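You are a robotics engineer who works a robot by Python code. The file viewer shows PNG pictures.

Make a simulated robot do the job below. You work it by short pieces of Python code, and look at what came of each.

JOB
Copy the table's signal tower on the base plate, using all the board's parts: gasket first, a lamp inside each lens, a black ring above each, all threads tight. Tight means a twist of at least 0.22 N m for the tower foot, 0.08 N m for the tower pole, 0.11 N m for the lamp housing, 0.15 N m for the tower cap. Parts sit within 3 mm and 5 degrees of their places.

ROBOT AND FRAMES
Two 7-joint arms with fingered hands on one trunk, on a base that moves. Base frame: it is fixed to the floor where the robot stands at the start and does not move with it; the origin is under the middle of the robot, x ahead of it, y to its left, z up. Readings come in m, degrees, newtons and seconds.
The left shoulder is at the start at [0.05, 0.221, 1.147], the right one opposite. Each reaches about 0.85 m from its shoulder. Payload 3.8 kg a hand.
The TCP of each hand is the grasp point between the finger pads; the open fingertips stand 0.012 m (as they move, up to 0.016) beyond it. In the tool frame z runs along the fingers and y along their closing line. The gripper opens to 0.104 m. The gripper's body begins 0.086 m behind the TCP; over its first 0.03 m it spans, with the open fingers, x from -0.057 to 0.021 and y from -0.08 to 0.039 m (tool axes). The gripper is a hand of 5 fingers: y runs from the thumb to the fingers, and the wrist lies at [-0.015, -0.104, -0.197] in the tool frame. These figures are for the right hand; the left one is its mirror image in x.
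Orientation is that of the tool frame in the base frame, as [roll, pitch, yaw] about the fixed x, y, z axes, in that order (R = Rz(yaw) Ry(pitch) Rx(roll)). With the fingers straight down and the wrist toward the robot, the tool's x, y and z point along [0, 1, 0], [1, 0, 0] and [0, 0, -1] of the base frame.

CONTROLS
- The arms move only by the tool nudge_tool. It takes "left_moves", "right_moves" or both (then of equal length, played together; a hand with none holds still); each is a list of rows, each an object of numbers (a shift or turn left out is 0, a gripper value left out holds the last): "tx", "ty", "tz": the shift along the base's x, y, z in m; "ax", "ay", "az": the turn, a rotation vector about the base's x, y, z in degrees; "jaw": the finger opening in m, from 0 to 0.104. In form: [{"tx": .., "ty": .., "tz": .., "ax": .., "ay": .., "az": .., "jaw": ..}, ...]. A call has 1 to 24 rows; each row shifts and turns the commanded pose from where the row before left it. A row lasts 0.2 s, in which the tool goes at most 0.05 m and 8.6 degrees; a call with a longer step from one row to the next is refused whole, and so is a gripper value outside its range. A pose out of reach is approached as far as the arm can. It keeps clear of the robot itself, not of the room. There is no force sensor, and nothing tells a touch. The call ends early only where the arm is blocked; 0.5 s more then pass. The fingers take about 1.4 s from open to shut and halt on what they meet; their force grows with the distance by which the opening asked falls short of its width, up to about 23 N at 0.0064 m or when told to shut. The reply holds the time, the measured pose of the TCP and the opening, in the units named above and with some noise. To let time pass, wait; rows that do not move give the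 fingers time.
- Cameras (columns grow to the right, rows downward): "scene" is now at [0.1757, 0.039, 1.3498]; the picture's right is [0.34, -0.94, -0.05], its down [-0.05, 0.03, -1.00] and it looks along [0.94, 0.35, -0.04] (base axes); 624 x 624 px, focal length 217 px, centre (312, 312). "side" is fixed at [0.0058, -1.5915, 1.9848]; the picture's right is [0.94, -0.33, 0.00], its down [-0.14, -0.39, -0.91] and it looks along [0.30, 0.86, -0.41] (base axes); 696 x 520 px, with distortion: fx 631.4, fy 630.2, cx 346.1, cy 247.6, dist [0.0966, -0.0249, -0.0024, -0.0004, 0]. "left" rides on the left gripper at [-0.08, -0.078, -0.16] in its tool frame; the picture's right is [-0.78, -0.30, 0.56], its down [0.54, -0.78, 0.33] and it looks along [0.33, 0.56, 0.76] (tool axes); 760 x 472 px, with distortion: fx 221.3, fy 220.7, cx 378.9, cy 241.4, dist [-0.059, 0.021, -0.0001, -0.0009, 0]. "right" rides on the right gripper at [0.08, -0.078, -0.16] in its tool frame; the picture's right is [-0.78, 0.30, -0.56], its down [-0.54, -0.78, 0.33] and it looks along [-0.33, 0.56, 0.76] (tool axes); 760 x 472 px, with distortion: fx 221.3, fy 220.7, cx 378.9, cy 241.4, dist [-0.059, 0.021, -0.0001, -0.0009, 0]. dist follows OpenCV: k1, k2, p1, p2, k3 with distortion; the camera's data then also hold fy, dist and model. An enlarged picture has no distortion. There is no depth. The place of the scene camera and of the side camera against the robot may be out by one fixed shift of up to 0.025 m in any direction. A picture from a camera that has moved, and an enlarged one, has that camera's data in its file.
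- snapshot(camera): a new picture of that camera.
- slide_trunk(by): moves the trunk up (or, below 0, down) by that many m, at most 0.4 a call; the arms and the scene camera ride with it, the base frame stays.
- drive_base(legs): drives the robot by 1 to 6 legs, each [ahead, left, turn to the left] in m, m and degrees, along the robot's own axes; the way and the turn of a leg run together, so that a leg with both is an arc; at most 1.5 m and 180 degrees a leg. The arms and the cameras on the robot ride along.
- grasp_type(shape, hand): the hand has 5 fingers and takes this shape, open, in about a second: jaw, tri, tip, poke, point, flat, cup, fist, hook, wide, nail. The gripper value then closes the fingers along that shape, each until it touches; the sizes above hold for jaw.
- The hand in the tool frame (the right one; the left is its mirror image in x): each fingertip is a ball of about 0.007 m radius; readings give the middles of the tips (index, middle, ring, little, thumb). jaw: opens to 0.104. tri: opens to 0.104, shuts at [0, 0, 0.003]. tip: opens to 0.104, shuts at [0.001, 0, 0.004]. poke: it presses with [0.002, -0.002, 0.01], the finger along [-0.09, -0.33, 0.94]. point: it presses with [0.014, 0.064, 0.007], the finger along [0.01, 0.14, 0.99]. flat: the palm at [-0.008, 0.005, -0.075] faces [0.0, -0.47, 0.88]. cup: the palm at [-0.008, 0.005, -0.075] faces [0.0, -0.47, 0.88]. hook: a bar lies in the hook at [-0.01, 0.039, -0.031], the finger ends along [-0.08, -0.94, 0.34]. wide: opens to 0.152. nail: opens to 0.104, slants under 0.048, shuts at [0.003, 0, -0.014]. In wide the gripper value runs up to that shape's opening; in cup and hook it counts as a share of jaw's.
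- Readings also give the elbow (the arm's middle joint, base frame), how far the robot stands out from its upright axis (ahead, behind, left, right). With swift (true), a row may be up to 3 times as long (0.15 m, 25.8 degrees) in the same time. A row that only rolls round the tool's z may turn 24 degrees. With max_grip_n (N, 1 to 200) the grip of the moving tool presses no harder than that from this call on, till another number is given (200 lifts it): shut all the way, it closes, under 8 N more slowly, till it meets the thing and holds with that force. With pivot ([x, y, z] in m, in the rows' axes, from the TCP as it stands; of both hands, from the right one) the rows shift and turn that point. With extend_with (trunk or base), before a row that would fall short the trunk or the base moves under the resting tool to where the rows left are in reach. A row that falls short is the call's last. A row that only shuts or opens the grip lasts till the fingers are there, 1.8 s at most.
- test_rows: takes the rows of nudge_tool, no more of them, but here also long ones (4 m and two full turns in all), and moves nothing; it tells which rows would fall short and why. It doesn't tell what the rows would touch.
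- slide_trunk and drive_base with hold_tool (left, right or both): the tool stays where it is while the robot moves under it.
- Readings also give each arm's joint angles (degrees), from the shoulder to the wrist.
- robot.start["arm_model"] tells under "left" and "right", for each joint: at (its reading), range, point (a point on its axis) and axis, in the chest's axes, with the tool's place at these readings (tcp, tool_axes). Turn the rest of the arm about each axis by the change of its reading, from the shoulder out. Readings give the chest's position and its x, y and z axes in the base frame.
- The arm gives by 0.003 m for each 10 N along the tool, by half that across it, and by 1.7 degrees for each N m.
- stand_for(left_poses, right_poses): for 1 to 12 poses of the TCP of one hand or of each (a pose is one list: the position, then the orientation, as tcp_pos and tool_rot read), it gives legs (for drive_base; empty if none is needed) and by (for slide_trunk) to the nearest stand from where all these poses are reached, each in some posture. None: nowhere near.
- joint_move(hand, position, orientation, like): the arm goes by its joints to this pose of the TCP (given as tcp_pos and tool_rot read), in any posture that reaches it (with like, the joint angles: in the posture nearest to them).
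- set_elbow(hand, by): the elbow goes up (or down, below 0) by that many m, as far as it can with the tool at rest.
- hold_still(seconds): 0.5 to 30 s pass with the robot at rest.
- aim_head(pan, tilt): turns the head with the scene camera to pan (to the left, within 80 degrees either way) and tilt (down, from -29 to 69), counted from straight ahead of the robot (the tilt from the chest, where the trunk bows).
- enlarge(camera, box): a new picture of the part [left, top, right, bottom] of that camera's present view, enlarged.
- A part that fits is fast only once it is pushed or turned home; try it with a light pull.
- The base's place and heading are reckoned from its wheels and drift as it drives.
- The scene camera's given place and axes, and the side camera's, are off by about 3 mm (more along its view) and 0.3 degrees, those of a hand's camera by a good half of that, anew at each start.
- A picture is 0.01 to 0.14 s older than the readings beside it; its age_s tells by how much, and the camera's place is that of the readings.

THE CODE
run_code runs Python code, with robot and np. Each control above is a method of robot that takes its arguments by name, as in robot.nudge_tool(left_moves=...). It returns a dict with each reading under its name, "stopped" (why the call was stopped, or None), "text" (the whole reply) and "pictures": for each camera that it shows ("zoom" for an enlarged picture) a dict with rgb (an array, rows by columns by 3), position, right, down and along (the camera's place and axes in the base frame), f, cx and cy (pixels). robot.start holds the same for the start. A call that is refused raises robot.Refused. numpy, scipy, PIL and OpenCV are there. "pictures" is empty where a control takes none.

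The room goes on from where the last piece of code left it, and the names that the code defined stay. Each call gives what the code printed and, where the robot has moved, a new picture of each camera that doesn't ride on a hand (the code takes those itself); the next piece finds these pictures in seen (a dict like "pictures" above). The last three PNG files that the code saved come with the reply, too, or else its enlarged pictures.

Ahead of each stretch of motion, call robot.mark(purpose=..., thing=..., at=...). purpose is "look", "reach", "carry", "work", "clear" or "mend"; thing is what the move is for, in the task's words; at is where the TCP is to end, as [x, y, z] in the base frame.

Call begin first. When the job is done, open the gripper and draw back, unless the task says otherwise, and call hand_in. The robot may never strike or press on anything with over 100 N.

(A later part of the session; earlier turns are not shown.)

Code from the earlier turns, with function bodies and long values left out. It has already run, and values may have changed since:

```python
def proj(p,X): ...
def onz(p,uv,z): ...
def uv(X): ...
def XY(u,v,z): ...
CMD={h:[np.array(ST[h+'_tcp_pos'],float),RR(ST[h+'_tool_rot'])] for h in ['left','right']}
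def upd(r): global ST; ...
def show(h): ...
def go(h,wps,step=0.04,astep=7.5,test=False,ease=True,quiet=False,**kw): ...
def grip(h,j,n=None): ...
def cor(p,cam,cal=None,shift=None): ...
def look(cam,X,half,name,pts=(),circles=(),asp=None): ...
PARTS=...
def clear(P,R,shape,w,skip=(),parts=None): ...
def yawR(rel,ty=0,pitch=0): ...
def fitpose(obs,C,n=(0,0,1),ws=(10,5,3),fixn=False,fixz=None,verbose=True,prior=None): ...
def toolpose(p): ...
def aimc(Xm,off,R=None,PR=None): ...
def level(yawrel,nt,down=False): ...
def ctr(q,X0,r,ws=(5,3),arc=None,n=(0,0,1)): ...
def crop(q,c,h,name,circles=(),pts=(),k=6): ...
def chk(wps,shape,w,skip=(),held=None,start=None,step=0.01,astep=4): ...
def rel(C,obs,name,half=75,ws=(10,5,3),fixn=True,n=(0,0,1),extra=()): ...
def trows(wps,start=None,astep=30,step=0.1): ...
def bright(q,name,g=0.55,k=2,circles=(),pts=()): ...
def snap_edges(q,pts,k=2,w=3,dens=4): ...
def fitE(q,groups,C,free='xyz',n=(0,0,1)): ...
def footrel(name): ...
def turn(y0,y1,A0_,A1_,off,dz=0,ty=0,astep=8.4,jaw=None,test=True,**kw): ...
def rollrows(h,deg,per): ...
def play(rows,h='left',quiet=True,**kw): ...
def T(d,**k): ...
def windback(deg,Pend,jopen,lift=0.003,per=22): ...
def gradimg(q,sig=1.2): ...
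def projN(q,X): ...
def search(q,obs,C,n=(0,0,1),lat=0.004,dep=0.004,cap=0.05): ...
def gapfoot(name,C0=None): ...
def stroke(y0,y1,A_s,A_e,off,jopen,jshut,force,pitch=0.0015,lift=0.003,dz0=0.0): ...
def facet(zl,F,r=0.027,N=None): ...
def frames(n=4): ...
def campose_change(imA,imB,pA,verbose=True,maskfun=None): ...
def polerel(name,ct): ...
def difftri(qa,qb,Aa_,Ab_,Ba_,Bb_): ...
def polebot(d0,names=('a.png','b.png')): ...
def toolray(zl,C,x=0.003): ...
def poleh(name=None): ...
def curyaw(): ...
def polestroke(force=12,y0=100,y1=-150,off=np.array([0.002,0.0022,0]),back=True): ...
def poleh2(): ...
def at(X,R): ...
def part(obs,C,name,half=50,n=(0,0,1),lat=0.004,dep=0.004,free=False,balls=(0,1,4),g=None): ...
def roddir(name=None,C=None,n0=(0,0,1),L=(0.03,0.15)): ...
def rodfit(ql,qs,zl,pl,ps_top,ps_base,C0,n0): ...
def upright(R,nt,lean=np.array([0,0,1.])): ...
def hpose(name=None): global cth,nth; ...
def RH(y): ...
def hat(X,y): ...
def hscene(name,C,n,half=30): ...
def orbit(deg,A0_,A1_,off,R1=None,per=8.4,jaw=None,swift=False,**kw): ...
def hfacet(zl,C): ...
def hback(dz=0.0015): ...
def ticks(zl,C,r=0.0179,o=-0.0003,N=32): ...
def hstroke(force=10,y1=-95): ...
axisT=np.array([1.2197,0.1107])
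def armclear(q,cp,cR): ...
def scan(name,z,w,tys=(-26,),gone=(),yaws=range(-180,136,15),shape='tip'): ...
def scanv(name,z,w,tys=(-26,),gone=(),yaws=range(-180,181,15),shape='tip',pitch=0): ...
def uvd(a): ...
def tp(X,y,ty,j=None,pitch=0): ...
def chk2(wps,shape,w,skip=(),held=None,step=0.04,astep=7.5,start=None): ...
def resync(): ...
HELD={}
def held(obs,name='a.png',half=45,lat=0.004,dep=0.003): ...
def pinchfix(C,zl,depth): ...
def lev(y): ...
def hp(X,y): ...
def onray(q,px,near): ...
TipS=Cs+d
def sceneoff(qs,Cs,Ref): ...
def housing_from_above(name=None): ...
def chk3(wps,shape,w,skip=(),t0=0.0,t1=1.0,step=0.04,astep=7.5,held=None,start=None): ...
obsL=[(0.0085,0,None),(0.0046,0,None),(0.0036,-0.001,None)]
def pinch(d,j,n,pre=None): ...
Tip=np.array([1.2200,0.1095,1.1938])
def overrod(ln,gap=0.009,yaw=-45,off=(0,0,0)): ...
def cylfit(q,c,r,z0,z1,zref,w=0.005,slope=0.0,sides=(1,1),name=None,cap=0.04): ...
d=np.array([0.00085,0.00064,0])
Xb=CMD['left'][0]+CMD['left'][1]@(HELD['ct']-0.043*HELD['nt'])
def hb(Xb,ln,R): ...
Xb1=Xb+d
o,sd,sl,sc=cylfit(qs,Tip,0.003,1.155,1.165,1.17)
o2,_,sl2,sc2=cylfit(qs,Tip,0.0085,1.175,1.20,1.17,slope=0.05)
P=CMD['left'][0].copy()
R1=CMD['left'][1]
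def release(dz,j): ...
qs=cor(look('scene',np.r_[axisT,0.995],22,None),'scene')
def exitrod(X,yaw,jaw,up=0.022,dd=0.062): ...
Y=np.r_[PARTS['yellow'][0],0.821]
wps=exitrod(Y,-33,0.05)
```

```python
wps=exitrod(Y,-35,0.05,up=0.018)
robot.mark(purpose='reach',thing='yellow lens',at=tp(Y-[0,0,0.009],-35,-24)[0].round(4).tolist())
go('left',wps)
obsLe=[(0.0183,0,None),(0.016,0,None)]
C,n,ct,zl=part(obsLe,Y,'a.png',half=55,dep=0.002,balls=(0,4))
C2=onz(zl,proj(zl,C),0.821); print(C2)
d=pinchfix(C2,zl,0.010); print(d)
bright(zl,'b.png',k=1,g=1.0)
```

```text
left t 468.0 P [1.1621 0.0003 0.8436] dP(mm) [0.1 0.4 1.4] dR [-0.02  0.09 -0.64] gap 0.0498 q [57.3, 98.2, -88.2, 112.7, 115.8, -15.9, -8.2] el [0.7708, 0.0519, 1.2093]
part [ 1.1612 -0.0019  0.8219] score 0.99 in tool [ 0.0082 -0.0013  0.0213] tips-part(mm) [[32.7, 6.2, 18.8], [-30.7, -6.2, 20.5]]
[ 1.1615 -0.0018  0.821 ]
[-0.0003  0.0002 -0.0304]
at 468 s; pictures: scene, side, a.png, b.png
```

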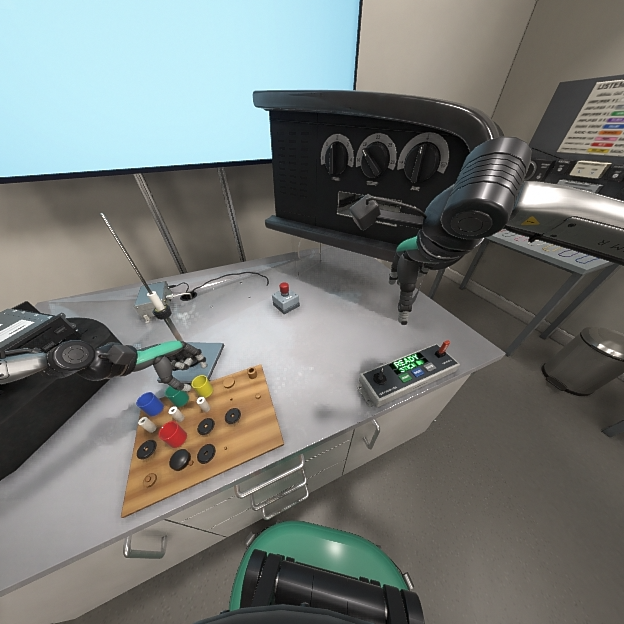

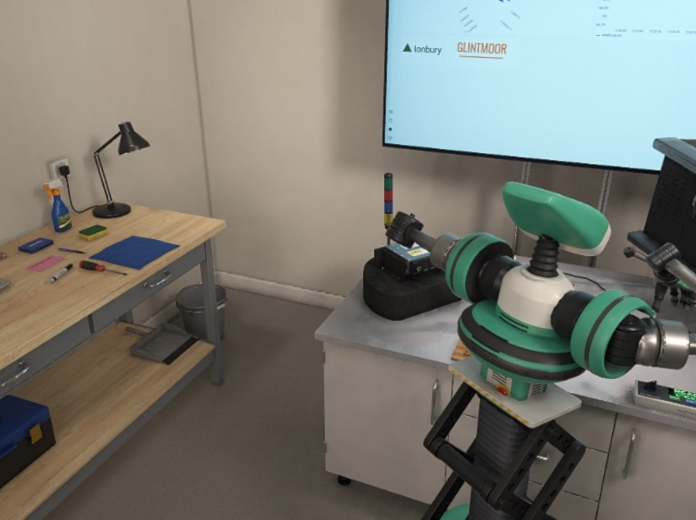

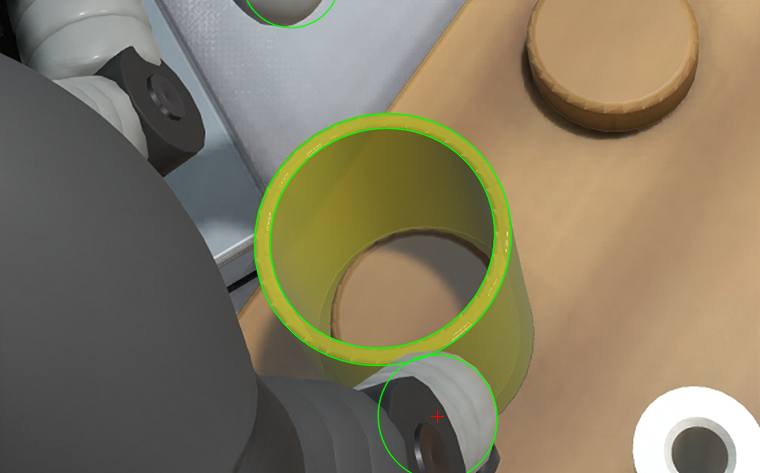

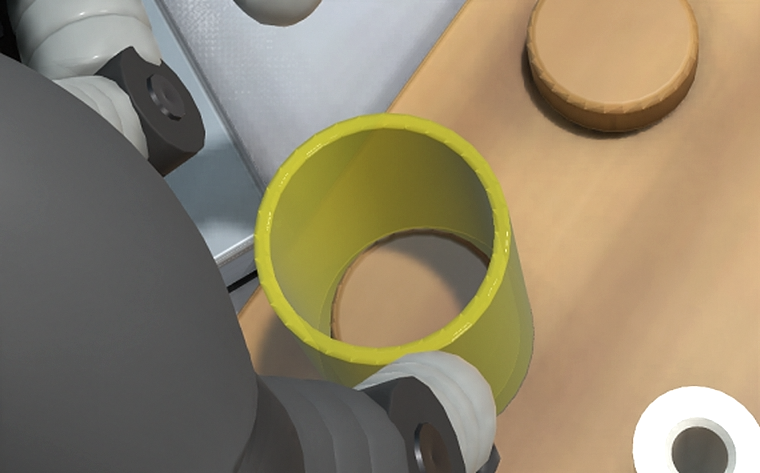

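```python
def pick(obs,C2,depth,j,n,lift,half=50,name='a.png',mark=None,dep=0.002,tol=0.0025):
    """from the hover: down, a last look, pinch, lift, look"""
    global d
    R=CMD['left'][1]; P=CMD['left'][0].copy()
    go('left',[(P+[d[0],d[1],d[2]*0.3],R),(P+d,R)],step=0.02)
    C,nn,ct,zl=part(obs,C2,'b.png',half=half,dep=dep,balls=(0,4))
    e=pinchfix(C,zl,depth); print('fix',e)
    if np.linalg.norm(e)>tol*2: raise RuntimeError('look again')
    if np.linalg.norm(e[:2])<0.0006 and abs(e[2])<0.0015: grip('left',j,n)
    else: pinch(e,j,n)
    C,nn,ct,zl=part(obs,C,None,half=half,dep=dep,balls=(0,4))
    HELD['ct']=ct; HELD['nt']=toolpose(zl)[1].T@np.array([0,0,1.])
    robot.mark(purpose='carry',**mark)
    go('left',[(CMD['left'][0]+[0,0,lift],CMD['left'][1])],step=0.014)
    return held(obs,name,half=half)
C,n,zl=pick(obsLe,C2,0.010,0.027,7,0.022,half=55,mark=dict(thing='yellow lens',at=[1.22,0.112,1.016]))
qs=cor(look('scene',C-[0,0,0.02],26,None),'scene'); bright(qs,'c.png',k=1,g=1.0)
```

```text
left t 469.0 P [1.1625 0.003  0.8122] dP(mm) [0.8 3.  0.4] dR [-0.02  0.09 -0.64] gap 0.0498 q [57.0, 94.5, -91.7, 108.7, 122.4, -12.9, -16.5] el [0.7828, 0.0585, 1.197]
part [ 1.1615 -0.0031  0.8216] score 0.99 in tool [-0.006  -0.0019 -0.0056] tips-part(mm) [[32.9, 8.3, -11.5], [-30.5, -4.2, -9.8]]
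fix [-0.0008 -0.002   0.0008]
left t 470.9 P [1.1603 0.0005 0.8141] dP(mm) [-0.6  2.5  1.5] dR [-0.02  0.09 -0.54] gap 0.034 q [56.7, 94.8, -91.5, 109.3, 121.0, -12.5, -15.1] el [0.7861, 0.0571, 1.1951]
tips [-0.0001, 0.0234, 0.0031] [0.0006, -0.0233, 0.003]
part [ 1.1607 -0.0025  0.8211] score 0.99 in tool [-0.0041 -0.0002 -0.0061] tips-part(mm) [[23.1, 4.8, -10.0], [-22.7, -4.3, -10.2]]
left t 471.9 P [ 1.1606 -0.0009  0.8362] dP(mm) [-0.3  1.1  1.6] dR [ 0.12 -0.07 -0.46] gap 0.034 q [56.4, 97.5, -88.3, 112.2, 116.0, -14.8, -8.8] el [0.7738, 0.0554, 1.2044]
pose [ 1.1618 -0.0032  0.8437] tilt(deg) x,y [ 0.1 -0.1] inl 144 / 144
part [ 1.1618 -0.0032  0.8437] score 0.99 in tool [-0.0042 -0.0001 -0.0061] tips-part(mm) [[23.0, 4.9, -10.1], [-22.8, -4.2, -10.3]]
axis in tool 24.2 0.1
at 472 s; pictures: scene, side, b.png, a.png, c.png
```

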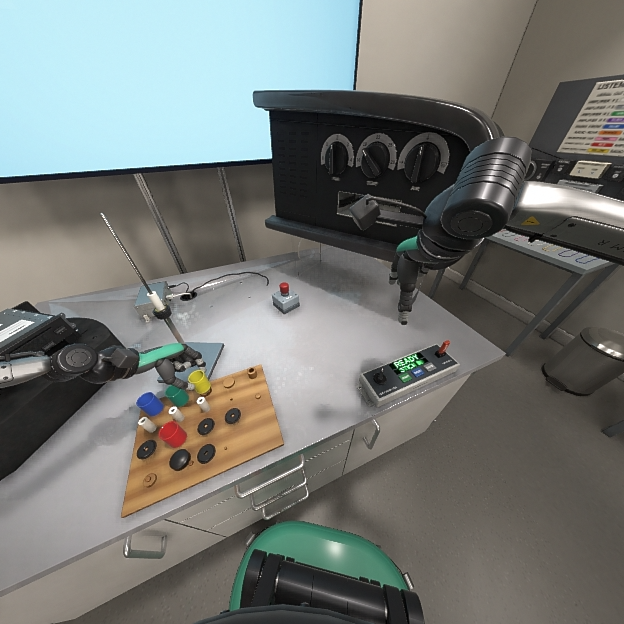

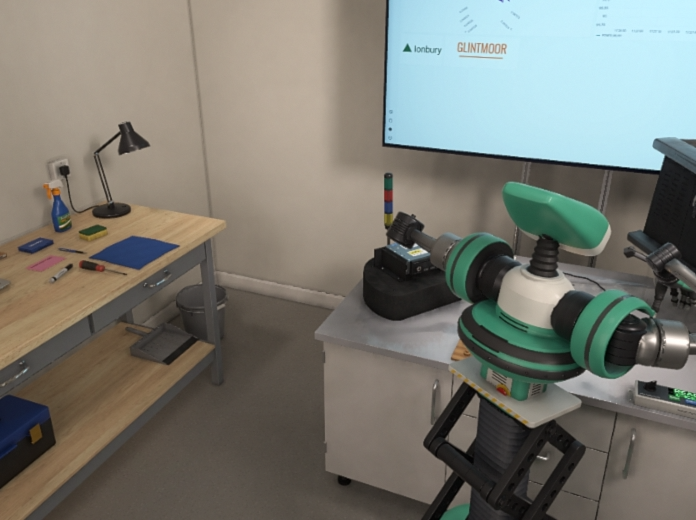

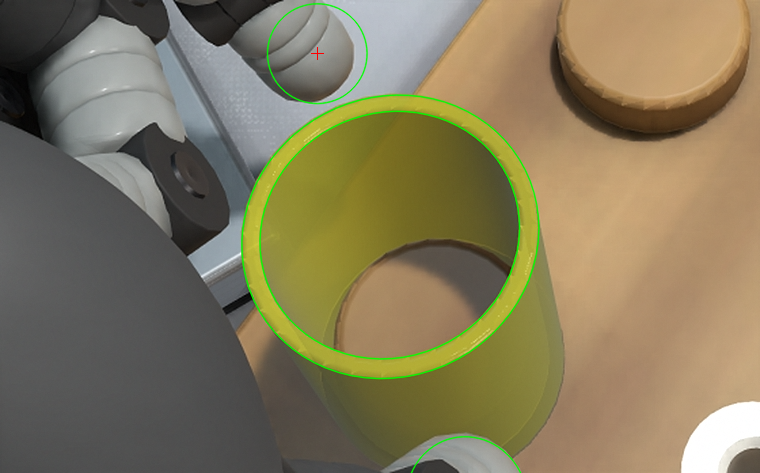

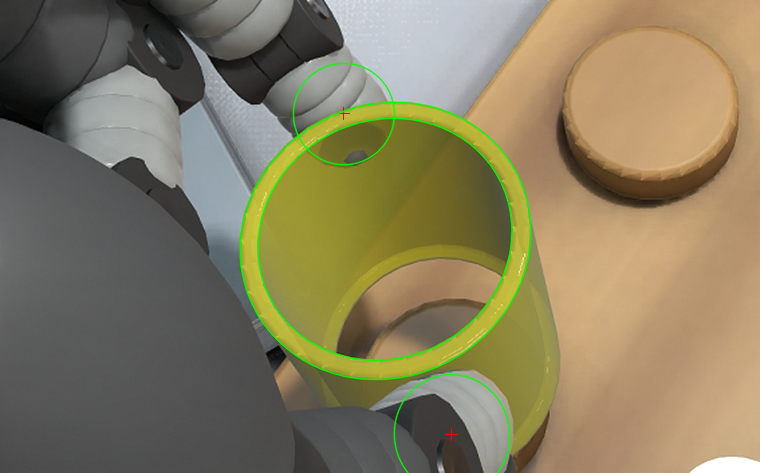

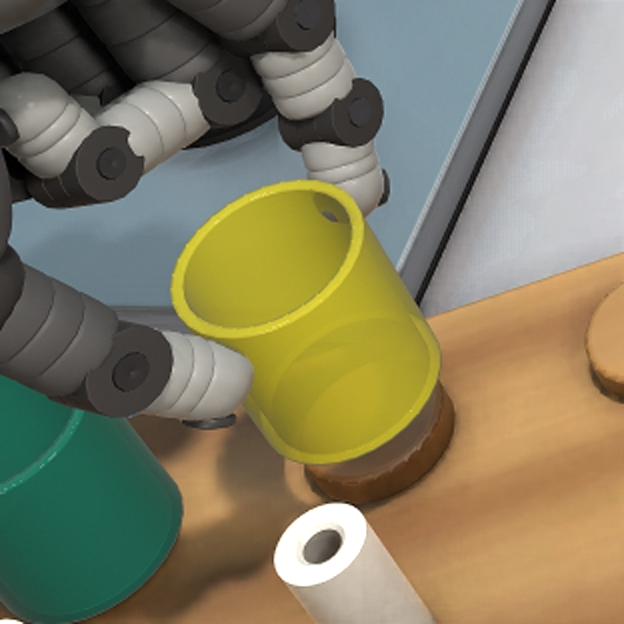

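```python
PARTS['ydisc']=(PARTS.pop('yellow')[0],0.0145,0.772,0.778)
resync()
def overrod(ln,gap=0.009,yaw=-45,off=(0,0,0)):
    X=Tip+np.array(off)+[0,0,ln+gap]
    P=CMD['left'][0]+CMD['left'][1]@HELD['ct']
    M=0.5*(P+X); m=uv(M); 
    return [hp(P+[0,0,0.06],curyaw()),hp(XY(min(m[0],0.79),0.5*(m[1]+uv(P)[1])-0.012,1.11+ln*0.5),yaw),hp(X+XY(-0.055,-0.025,0.008),yaw),hp(X,yaw)]
wps=overrod(0.049,gap=0.010)
print(chk3(wps,'tip',0.0366,held=(HELD['ct'],HELD['nt'],0.0183,0.049),t0=0.05))
go('left',wps)
C,n,zl=held(obsLe,None,half=55)
print('lower end',C-0.049*n, (C-0.049*n-Tip)*1000)
assert np.linalg.norm((C-0.049*n-Tip)[:2])<0.005
wps=[hp(np.r_[1.2200,0.1103,1.034],-45)]
print(chk3(wps,'tip',0.0366))
go('left',wps,step=0.025)
C,n,zl=held(obsLe,'a.png',half=55)
qs=cor(look('scene',np.r_[axisT,0.998],26,None),'scene'); bright(qs,'b.png',k=1,g=1.0)
bright(zl,'c.png',k=1,g=0.8)
```

```text
[(12.1, 'held-trod', -1, 0.88), (12.4, 'trod', 17, 0.58), (16.6, 'held-ydisc', -1, 0.06), (20.8, 'thous', 17, 0.22), (21.4, 'L3', 7, 0.06), (22.3, 'held-L3', -1, 0.06)]
left t 475.4 P [1.2208 0.109  1.242 ] dP(mm) [ 0.7 -1.8 -3.5] dR [ 0.12 -0.08 -0.52] gap 0.034 q [88.9, 72.1, -39.8, 69.9, 102.3, -98.4, -0.8] el [0.8947, 0.065, 1.2123]
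pose [1.2207 0.1082 1.2514] tilt(deg) x,y [0.1 0.1] inl 140 / 144
part [1.2207 0.1082 1.2514] score 0.99 in tool [-0.0042 -0.0001 -0.0065] tips-part(mm) [[23.5, 0.7, -10.3], [-23.2, -0.5, -10.7]]
axis in tool 24.2 0.3
lower end [1.2206 0.1081 1.2024] [ 0.6278 -1.3887  8.6326]
[(7.5, 'trod', 19, 0.36), (10.0, 'stack', 7, 0.8), (39.2, 'thous', 7, 0.8)]
left t 477.7 P [1.2201 0.1133 1.0248] dP(mm) [ 0.1  1.9 -1.6] dR [-0.02  0.08 -0.52] gap 0.034 q [54.9, 89.1, -49.8, 84.3, 123.7, -61.7, -18.5] el [0.8143, 0.0607, 1.1959]
pose [1.2194 0.1098 1.0326] tilt(deg) x,y [0.1 0.1] inl 132 / 136
part [1.2194 0.1098 1.0326] score 0.94 in tool [-0.0041 -0.     -0.0065] tips-part(mm) [[23.4, 0.5, -10.3], [-23.3, -0.5, -10.6]]
axis in tool 24.2 0.2
at 478 s; pictures: scene, side, a.png, b.png, c.png
```

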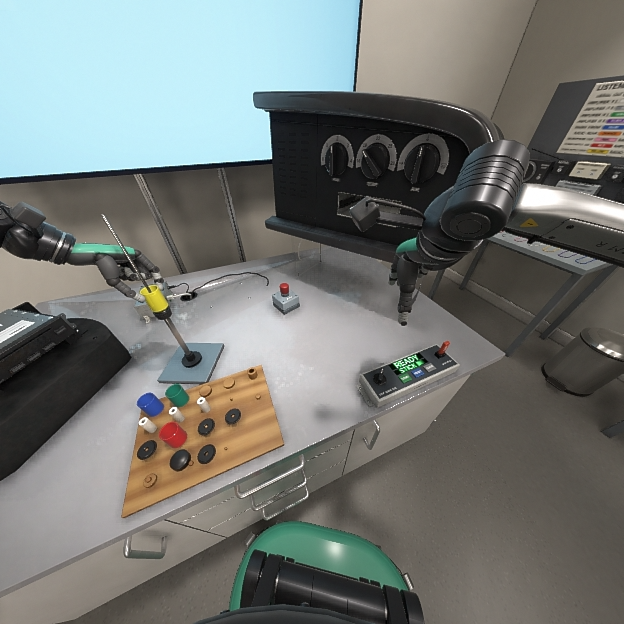

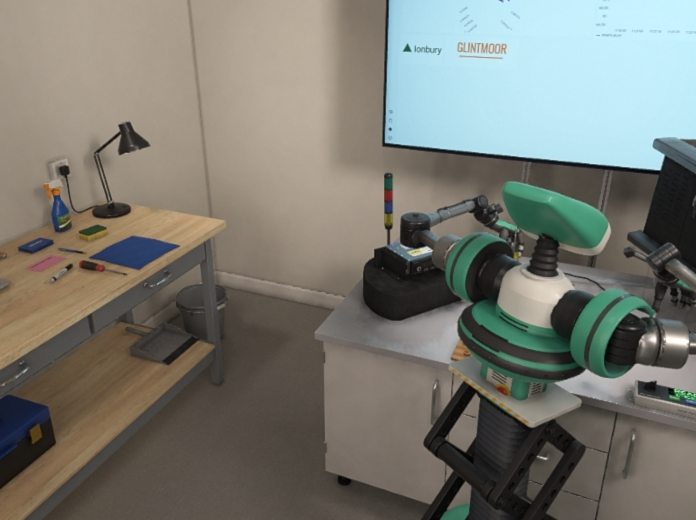

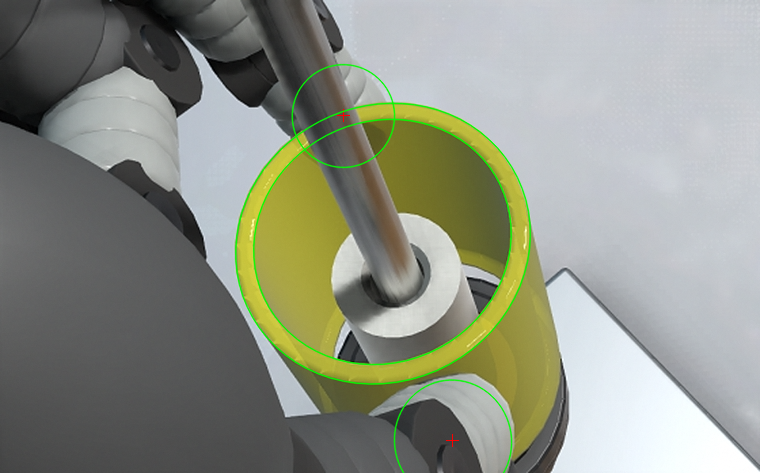

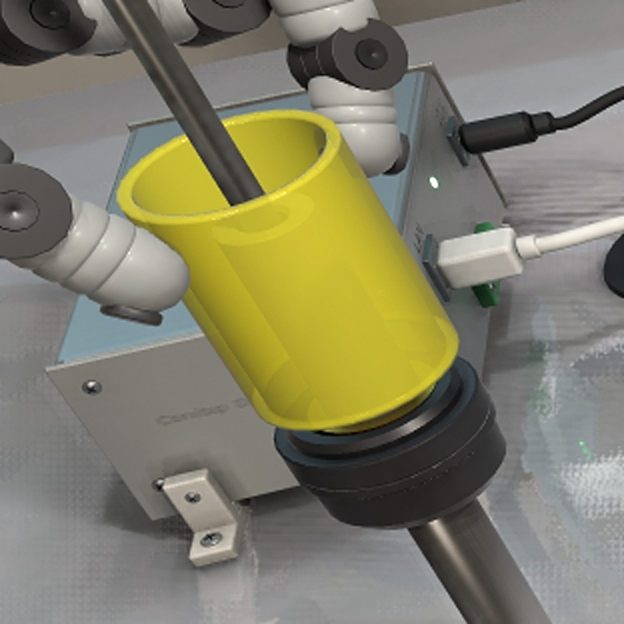

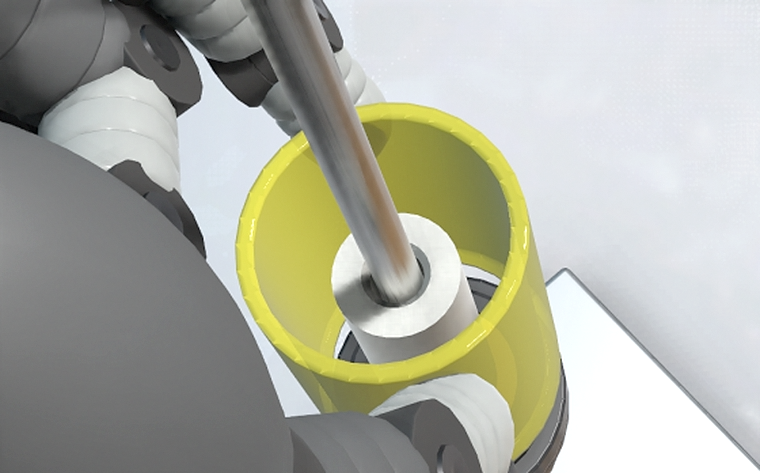

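```python
def solve2(sd1,e1,sd2,e2): return np.r_[np.linalg.solve(np.array([sd1[:2],sd2[:2]]),[e1,e2]),0]
o,sd1,sl,sc=cylfit(zl,axisT,0.003,1.035,1.062,1.03); e1=o-(C-0.049*n-np.r_[axisT,0])@sd1; print('left rod',o*1000,sd1,sc,'need',e1*1000)
Cl,s_=search(zl,obsL[:2],np.r_[axisT,1.0205],lat=0.004,dep=0.002); Cl,_=fitpose([(zl,r,o,a) for r,o,a in obsL[:2]],Cl,ws=(3,2),fixn=True); print('lamp - lens',(Cl-C)*1000)
o,sd2,sl,sc=cylfit(qs,axisT,0.003,1.04,1.055,1.03); print('scene rod',o*1000,sd2,sc)
oh,sd2,sl,sc=cylfit(qs,axisT,0.0181,0.966,0.973,0.97); print('scene housing',oh*1000,sc)
ol,sd2,sl,sc=cylfit(qs,axisT,0.0183,0.986,1.012,0.984,slope=0.02); print('scene lens',ol*1000,sl,sc)
dd=solve2(sd1,e1,sd2,0.5*(o+oh)-ol); print(dd*1000)
```

```text
left rod 0.8999999999999642 [ 0.1218 -0.9926  0.    ] 0.9314230722054266 need 0.00985300778665358
pose [1.2197 0.11   1.0195] tilt(deg) x,y [0. 0.] inl 123 / 126
lamp - lens [  0.2402   0.1919 -13.0958]
scene rod 0.3499999999999675 [ 0.9262 -0.3772  0.    ] 0.969306044476443
scene housing 0.19999999999996843 0.8975795188120956
scene lens 0.8999999999999642 -1.734723475976807e-17 0.8623959944990776
[-0.7146 -0.0976  0.    ]
at 478 s; pictures: none, as the robot has not moved
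```

```python
P=CMD['left'][0].copy(); R1=CMD['left'][1]
go('left',[(P+dd+[0,0,-0.003],R1),(P+dd+[0,0,-0.0112],R1)],step=0.005)
C,n,zl=held(obsLe,'a.png',half=55)
Cl,s_=search(zl,obsL[:2],np.r_[axisT,1.0205],lat=0.004,dep=0.002); Cl,_=fitpose([(zl,r,o,a) for r,o,a in obsL[:2]],Cl,ws=(3,2),fixn=True); print('lamp - lens',(Cl-C)*1000)
qs=cor(look('scene',np.r_[axisT,0.995],26,None),'scene'); bright(qs,'b.png',k=1,g=0.8)
```

```text
left t 478.9 P [1.2199 0.112  1.0149] dP(mm) [ 0.6  0.7 -0.3] dR [ 0.08  0.09 -0.42] gap 0.034 q [53.9, 89.1, -50.4, 84.4, 124.3, -60.3, -19.4] el [0.8107, 0.0645, 1.1989]
pose [1.22  0.11  1.023] tilt(deg) x,y [-0.  -0.1] inl 131 / 134
part [1.22  0.11  1.023] score 0.94 in tool [-0.0043  0.     -0.0067] tips-part(mm) [[23.4, 0.7, -10.6], [-23.3, -0.5, -10.9]]
axis in tool 24.4 0.2
pose [1.2205 0.1108 1.0193] tilt(deg) x,y [0. 0.] inl 122 / 126
lamp - lens [ 0.5146  0.7063 -3.6724]
at 479 s; pictures: scene, side, a.png, b.png
```

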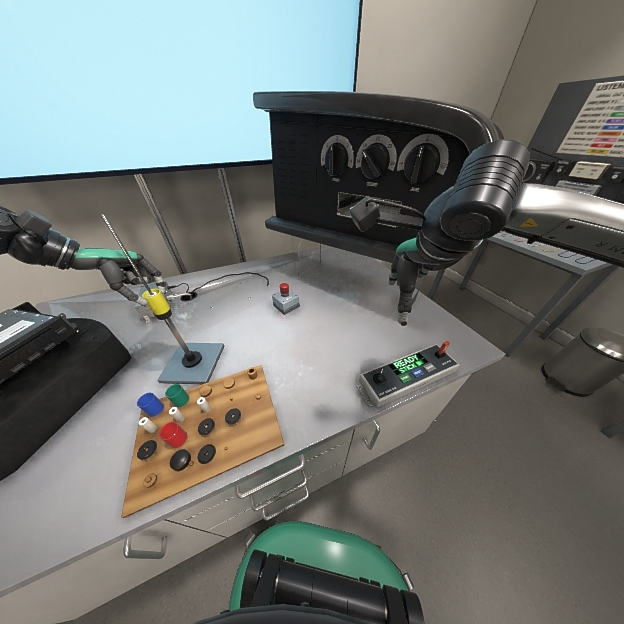

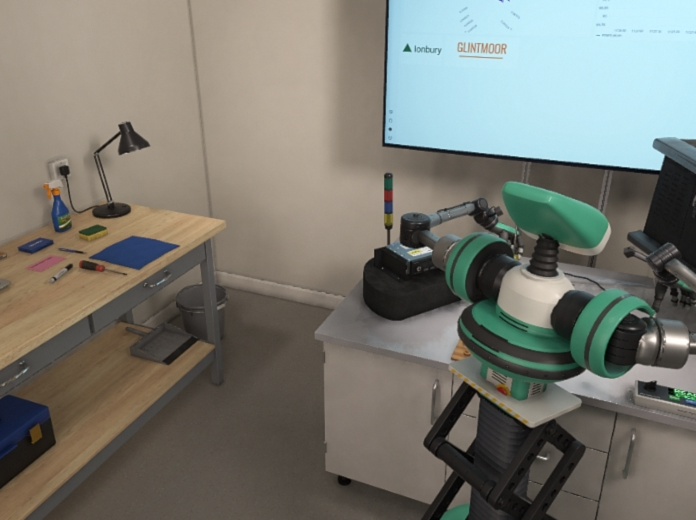

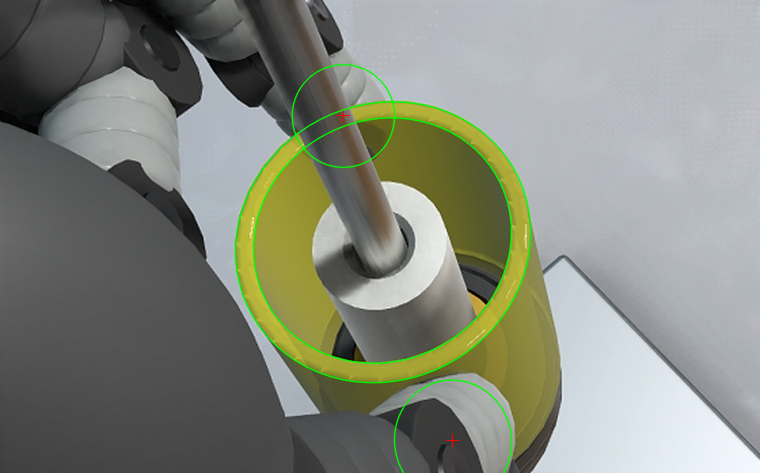

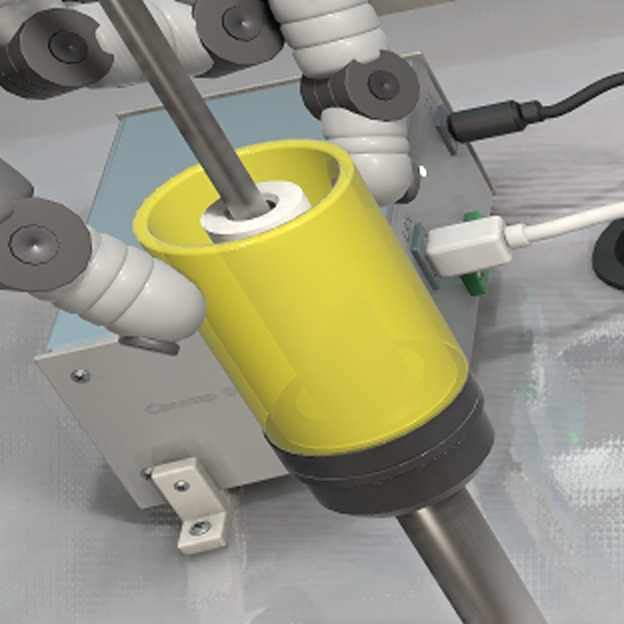

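```python
robot.mark(purpose='clear',thing='yellow lens',at=(CMD['left'][0]+0.065*uvd(75)+[0,0,0.012]).round(4).tolist())
grip('left',0.052)
PARTS['stack']=(axisT.copy(),0.0183,0.974,1.023)
C,n,ct,zl=part(obsLe,np.r_[axisT,1.023],'a.png',half=55,dep=0.003,balls=(0,4),free=True)
for nm in ('ring4','ring3','ring1'): scan(nm,0.7830,0.048,tys=(-24,))
qs=cor(look('scene',np.r_[PARTS['ring4'][0],0.785],18,None),'scene'); bright(qs,'b.png',k=1,g=0.6,circles=[(np.r_[PARTS['ring4'][0],0.7844],0.0183)])
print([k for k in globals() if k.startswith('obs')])
```

```text
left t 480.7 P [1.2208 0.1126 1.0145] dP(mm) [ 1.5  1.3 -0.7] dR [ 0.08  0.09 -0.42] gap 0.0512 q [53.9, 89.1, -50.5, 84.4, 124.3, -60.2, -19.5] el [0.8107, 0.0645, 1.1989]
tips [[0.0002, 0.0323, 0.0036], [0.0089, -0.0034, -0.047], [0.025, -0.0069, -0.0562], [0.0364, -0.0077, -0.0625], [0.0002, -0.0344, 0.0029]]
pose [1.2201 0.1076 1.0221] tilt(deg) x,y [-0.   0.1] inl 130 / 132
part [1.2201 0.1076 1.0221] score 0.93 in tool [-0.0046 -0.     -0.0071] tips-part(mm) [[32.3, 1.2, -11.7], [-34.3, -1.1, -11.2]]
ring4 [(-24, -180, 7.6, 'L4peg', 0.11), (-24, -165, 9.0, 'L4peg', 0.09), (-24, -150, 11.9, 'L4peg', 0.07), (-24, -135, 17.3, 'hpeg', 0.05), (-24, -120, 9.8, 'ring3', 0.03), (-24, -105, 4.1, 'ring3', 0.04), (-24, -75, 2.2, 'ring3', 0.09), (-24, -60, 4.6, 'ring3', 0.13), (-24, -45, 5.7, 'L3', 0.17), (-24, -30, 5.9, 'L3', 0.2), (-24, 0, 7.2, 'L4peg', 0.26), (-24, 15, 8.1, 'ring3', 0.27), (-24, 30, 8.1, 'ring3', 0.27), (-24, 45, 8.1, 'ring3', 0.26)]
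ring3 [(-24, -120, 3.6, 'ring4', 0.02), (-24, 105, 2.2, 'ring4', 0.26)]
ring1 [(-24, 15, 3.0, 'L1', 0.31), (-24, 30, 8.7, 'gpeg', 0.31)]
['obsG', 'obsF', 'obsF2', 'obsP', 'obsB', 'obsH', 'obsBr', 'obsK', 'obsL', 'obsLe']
at 481 s; pictures: scene, side, a.png, b.png
```

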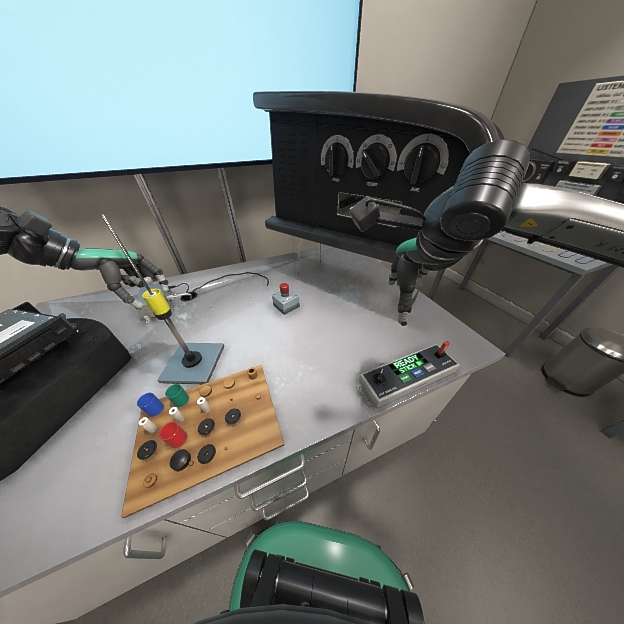

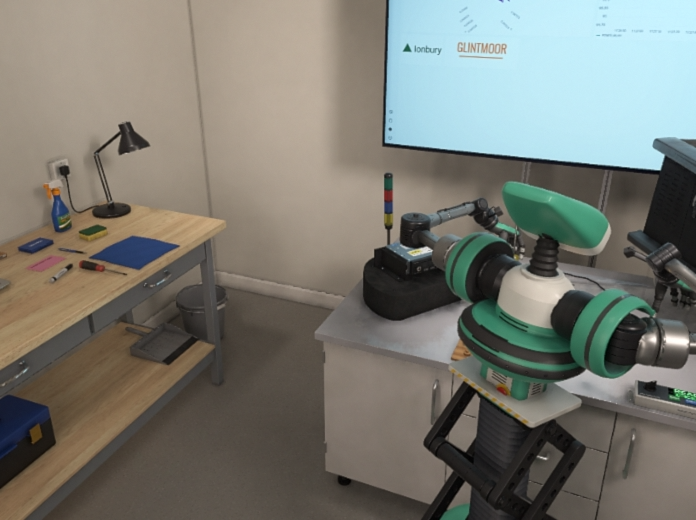

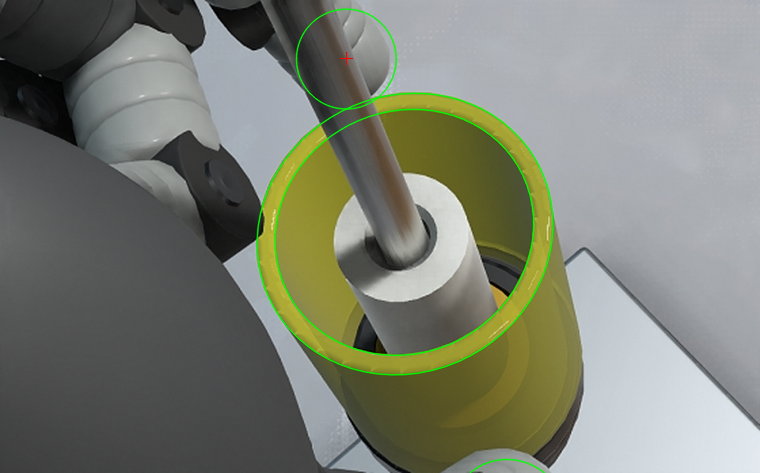

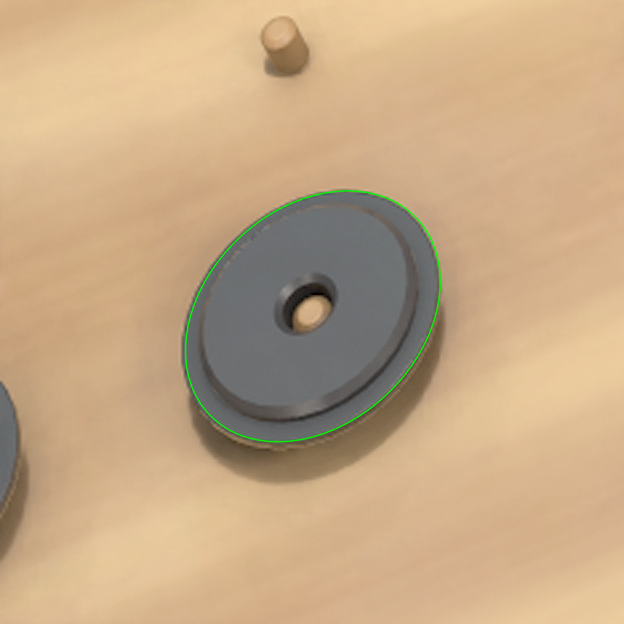

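```python
Rg=np.r_[PARTS['ring4'][0],0.7844]
for y in range(-50,31,10): print(y,clear(*tp(Rg-[0,0,0.0015],y,-24),'tip',0.048,skip=('ring4',)))
print(PARTS['L4peg'])
for y in (-38,10):
    wps=exitrod(Rg,y,0.048,up=0.02,dd=0.068)
    print(chk3(wps,'tip',0.052)); go('left',wps,test=True)
```

```text
-50 [(3.4, 'board', 7), (7.4, 'L3', 15), (7.6, 'ring3', 9)]
-40 [(3.4, 'board', 7), (5.4, 'L3', 15), (12.1, 'ring3', 9)]
-30 [(3.4, 'board', 7), (5.9, 'L3', 16), (11.8, 'L4peg', 2)]
-20 [(0.9, 'L3', 16), (3.4, 'board', 7), (8.3, 'L4peg', 2)]
-10 [(2.7, 'L3', 16), (3.4, 'board', 7), (7.1, 'L4peg', 2)]
0 [(3.4, 'board', 7), (7.2, 'L4peg', 0), (9.8, 'ring3', 16)]
10 [(3.4, 'board', 7), (8.2, 'ring3', 14), (8.4, 'L4peg', 0)]
20 [(3.4, 'board', 7), (8.0, 'ring3', 14), (12.0, 'L4peg', 0)]
30 [(3.4, 'board', 7), (8.0, 'ring3', 14), (16.3, 'L3', 4)]
(array([ 1.1722, -0.0791]), 0.003, 0.772, 0.783)
[(4.6, 'stack', 19, 0.0), (8.0, 'trod', 19, 0.0), (13.2, 'L3', 15, 0.88), (15.3, 'ring4', 7, 0.88), (16.9, 'thous', 0, 0.31), (26.8, 'ring3', 7, 0.9)]
13 every row is in reach
[(4.6, 'stack', 19, 0.0), (8.0, 'trod', 19, 0.0), (15.3, 'ring4', 7, 0.88), (18.0, 'L4peg', 0, 0.88), (18.3, 'thous', 0, 0.31), (21.1, 'L3', 14, 0.88)]
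13 left hand would fall short: row 10, 11 (row 10: joint 4, 5 at its end (1 is at the shoulder); short by 0.015 m and 3.0 degrees; another posture of the arm reaches the last pose; with extend_with the robot looks for a place from which the rows are in reach)
at 481 s; pictures: scene, side
```

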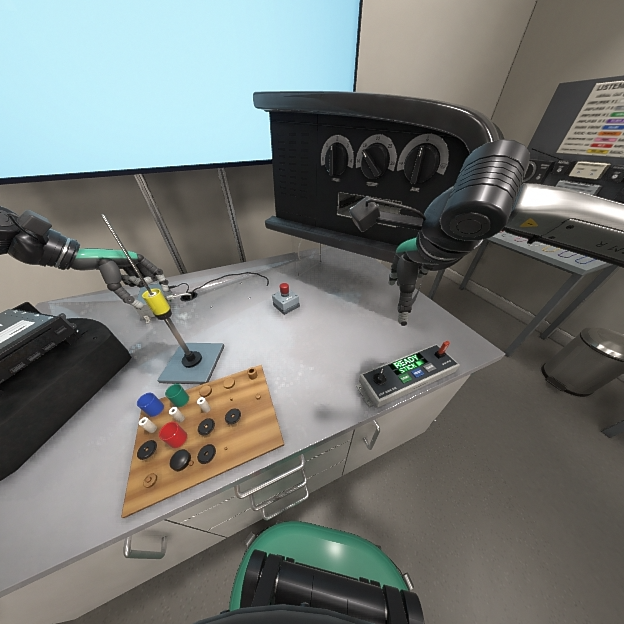

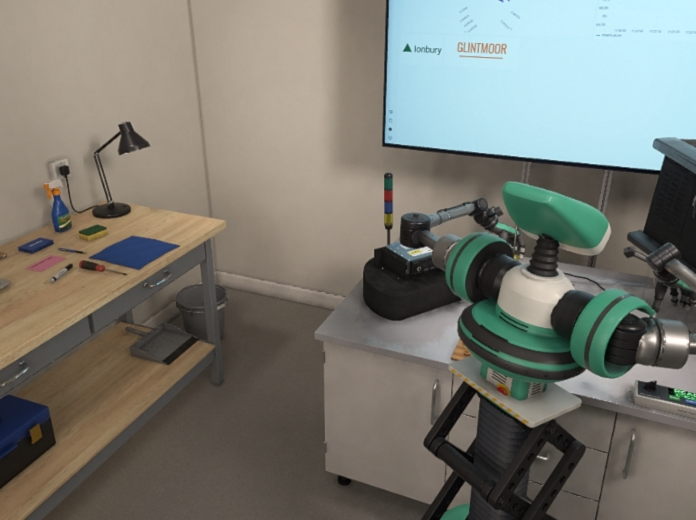

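```python
wps=exitrod(Rg,-50,0.048,up=0.018,dd=0.068)
print(chk3(wps,'tip',0.05))
robot.mark(purpose='reach',thing='black ring',at=tp(Rg-[0,0,0.0015],-50,-24)[0].round(4).tolist())
go('left',wps)
obsR=[(0.0183,0,None),(0.0146,0.0028,None),(0.0046,0.0028,None)]
C,n,ct,zl=part(obsR,Rg,'a.png',half=50,dep=0.002,balls=(0,4))
C2=onz(zl,proj(zl,C),0.7844); print(C2)
d=pinchfix(C2,zl,0.0015); print(d)
bright(zl,'b.png',k=1,g=0.8)
```

```text
[(4.6, 'stack', 19, 0.0), (8.0, 'trod', 19, 0.0), (13.1, 'L3', 15, 0.88), (13.2, 'ring4', 7, 0.88), (17.4, 'thous', 0, 0.31), (19.2, 'ring3', 7, 0.88)]
left t 484.3 P [ 1.1402 -0.1143  0.8072] dP(mm) [0.8 0.6 1.6] dR [ 0.2  -0.1  -0.56] gap 0.0481 q [21.4, 92.3, -60.6, 121.4, 95.0, -10.6, 1.4] el [0.7977, 0.0587, 1.1931]
part [ 1.1393 -0.1163  0.7854] score 0.99 in tool [ 0.008  -0.0008  0.0212] tips-part(mm) [[31.3, -1.8, 20.1], [-31.1, 1.7, 20.2]]
[ 1.1396 -0.1163  0.7844]
[ 0.0004  0.0001 -0.0219]
at 484 s; pictures: scene, side, a.png, b.png
```

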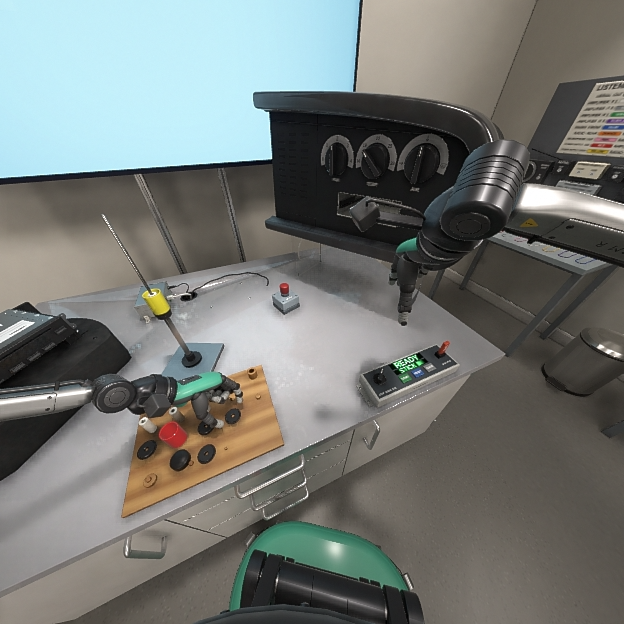

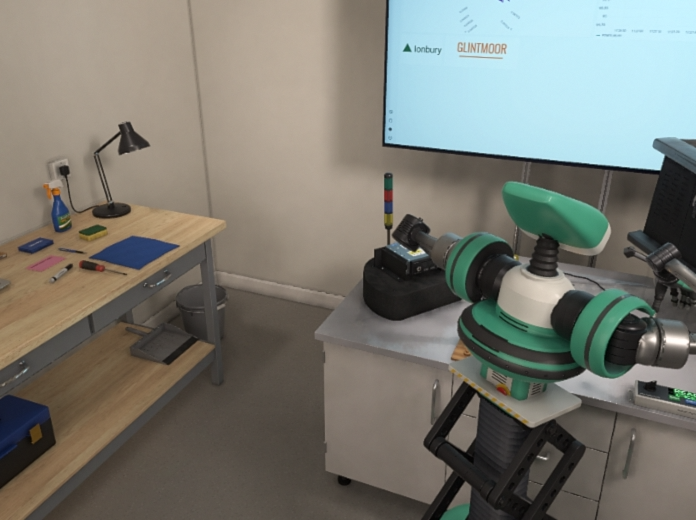

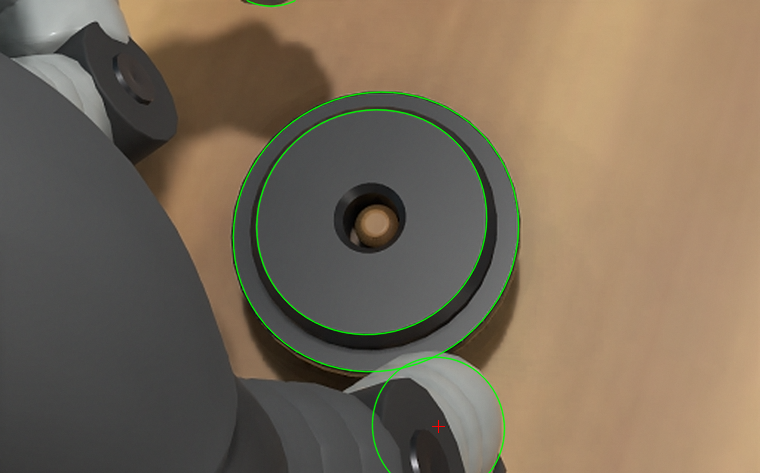

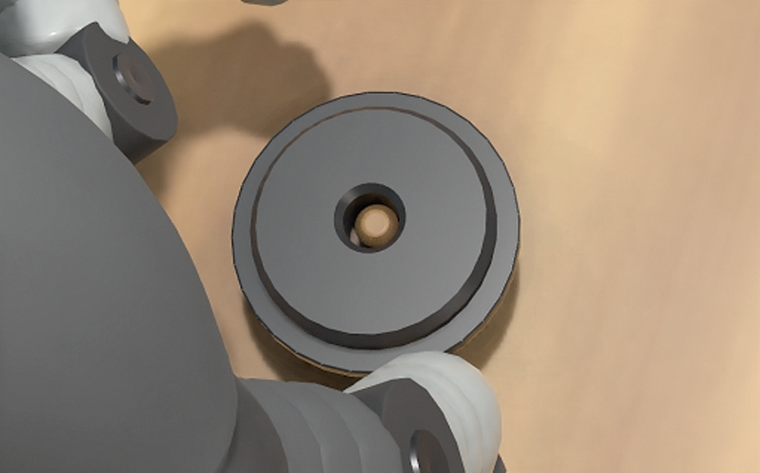

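```python
R=CMD['left'][1]; P=CMD['left'][0].copy()
d=pinchfix(C,zl,0.0018); print(d)
go('left',[(P+[d[0],d[1]-0.0008,d[2]],R)],step=0.015)
C,nn,ct,zl=part(obsR,C2,'a.png',half=50,dep=0.002,balls=(0,4))
e=pinchfix(C,zl,0.0018); print('fix',e)
qs=cor(look('scene',C,20,None),'scene'); bright(qs,'b.png',k=1,g=0.7)
```

```text
[-0.      0.0001 -0.0212]
left t 485.1 P [ 1.1384 -0.1161  0.7842] dP(mm) [-0.9 -0.4 -0.2] dR [ 0.1  -0.1  -0.56] gap 0.0481 q [20.2, 89.0, -61.4, 118.6, 92.8, -9.6, 1.3] el [0.8006, 0.0608, 1.1759]
part [ 1.1379 -0.1177  0.7836] score 1.0 in tool [ 0.001  -0.0011  0.0011] tips-part(mm) [[31.5, -3.6, -1.1], [-30.9, -0.1, -1.1]]
fix [-0.0003  0.0019  0.    ]
at 485 s; pictures: scene, side, a.png, b.png
```

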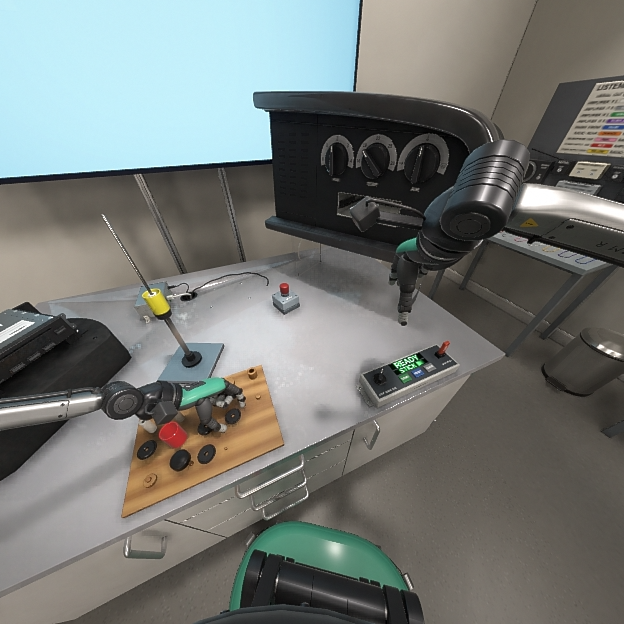

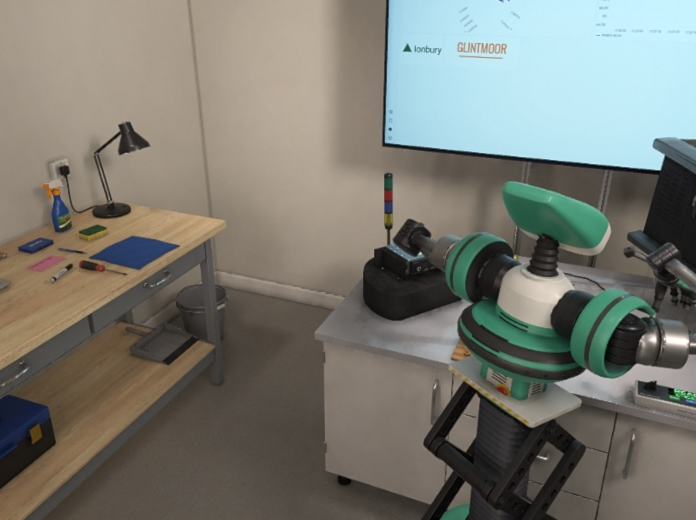

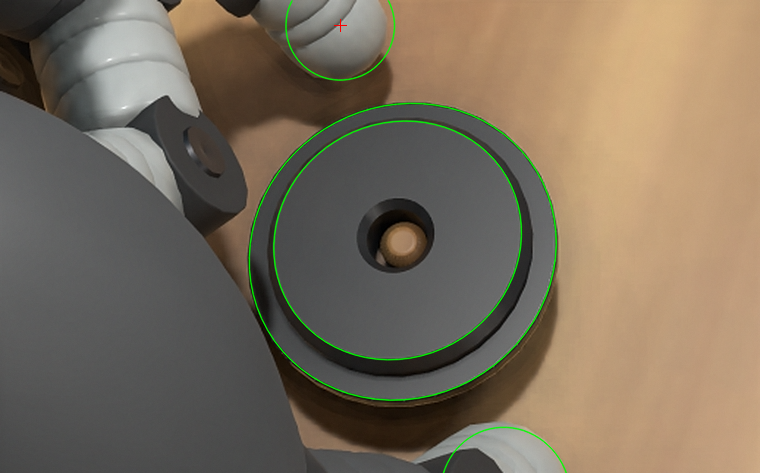

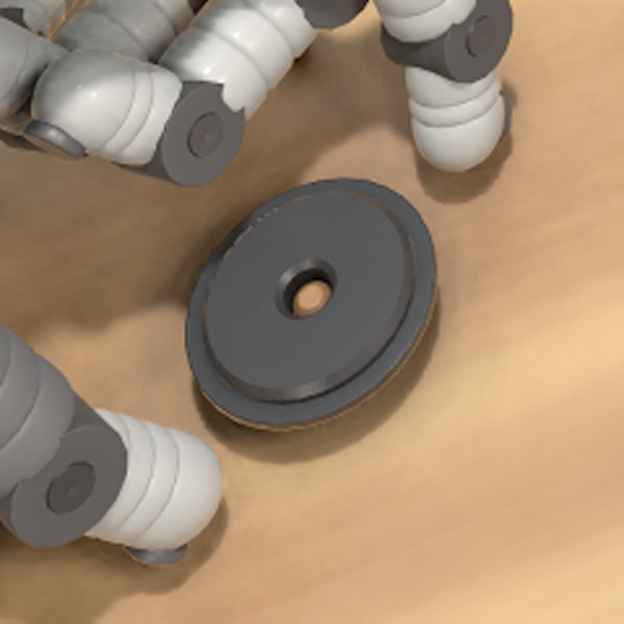

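```python
pinch(e,0.027,6)
C,nn,ct,zl=part(obsR,C,'b.png',half=50,dep=0.002,balls=(0,4),free=True)
HELD['ct']=ct; HELD['nt']=toolpose(zl)[1].T@nn
robot.mark(purpose='carry',thing='black ring',at=[1.22,0.112,1.027])
go('left',[(CMD['left'][0]+[0,0,0.02],CMD['left'][1])],step=0.01)
C,n,zl=held(obsR,'a.png',half=50)
qs=cor(look('scene',C,20,None),'scene'); bright(qs,'c.png',k=1,g=0.7)
```

```text
left t 486.8 P [ 1.1378 -0.113   0.7851] dP(mm) [-1.3  0.8  0.7] dR [ 0.2  -0.1  -0.56] gap 0.0316 q [20.2, 89.1, -61.3, 118.2, 95.4, -9.7, -1.3] el [0.8015, 0.061, 1.1753]
tips [-0.0008, 0.023, 0.0048] [0.0006, -0.0225, 0.0034]
pose [ 1.1398 -0.1164  0.7836] tilt(deg) x,y [0.7 0.3] inl 191 / 213
part [ 1.1398 -0.1164  0.7836] score 0.97 in tool [-0.0025  0.0002  0.0019] tips-part(mm) [[22.8, -0.9, -3.3], [-22.5, 3.3, -2.7]]
left t 488.8 P [ 1.1401 -0.1136  0.8051] dP(mm) [1.  0.2 0.7] dR [ 0.2  -0.1  -0.56] gap 0.032 q [21.0, 91.9, -60.3, 121.0, 94.9, -10.6, 1.3] el [0.7988, 0.0567, 1.1896]
pose [ 1.1409 -0.1183  0.8042] tilt(deg) x,y [ 1.1 -1. ] inl 188 / 212
part [ 1.1409 -0.1183  0.8042] score 0.96 in tool [-0.0023  0.0004  0.002 ] tips-part(mm) [[22.1, -0.3, -2.2], [-22.8, 3.3, -2.5]]
axis in tool 25.0 1.2
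at 489 s; pictures: scene, side, b.png, a.png, c.png
```

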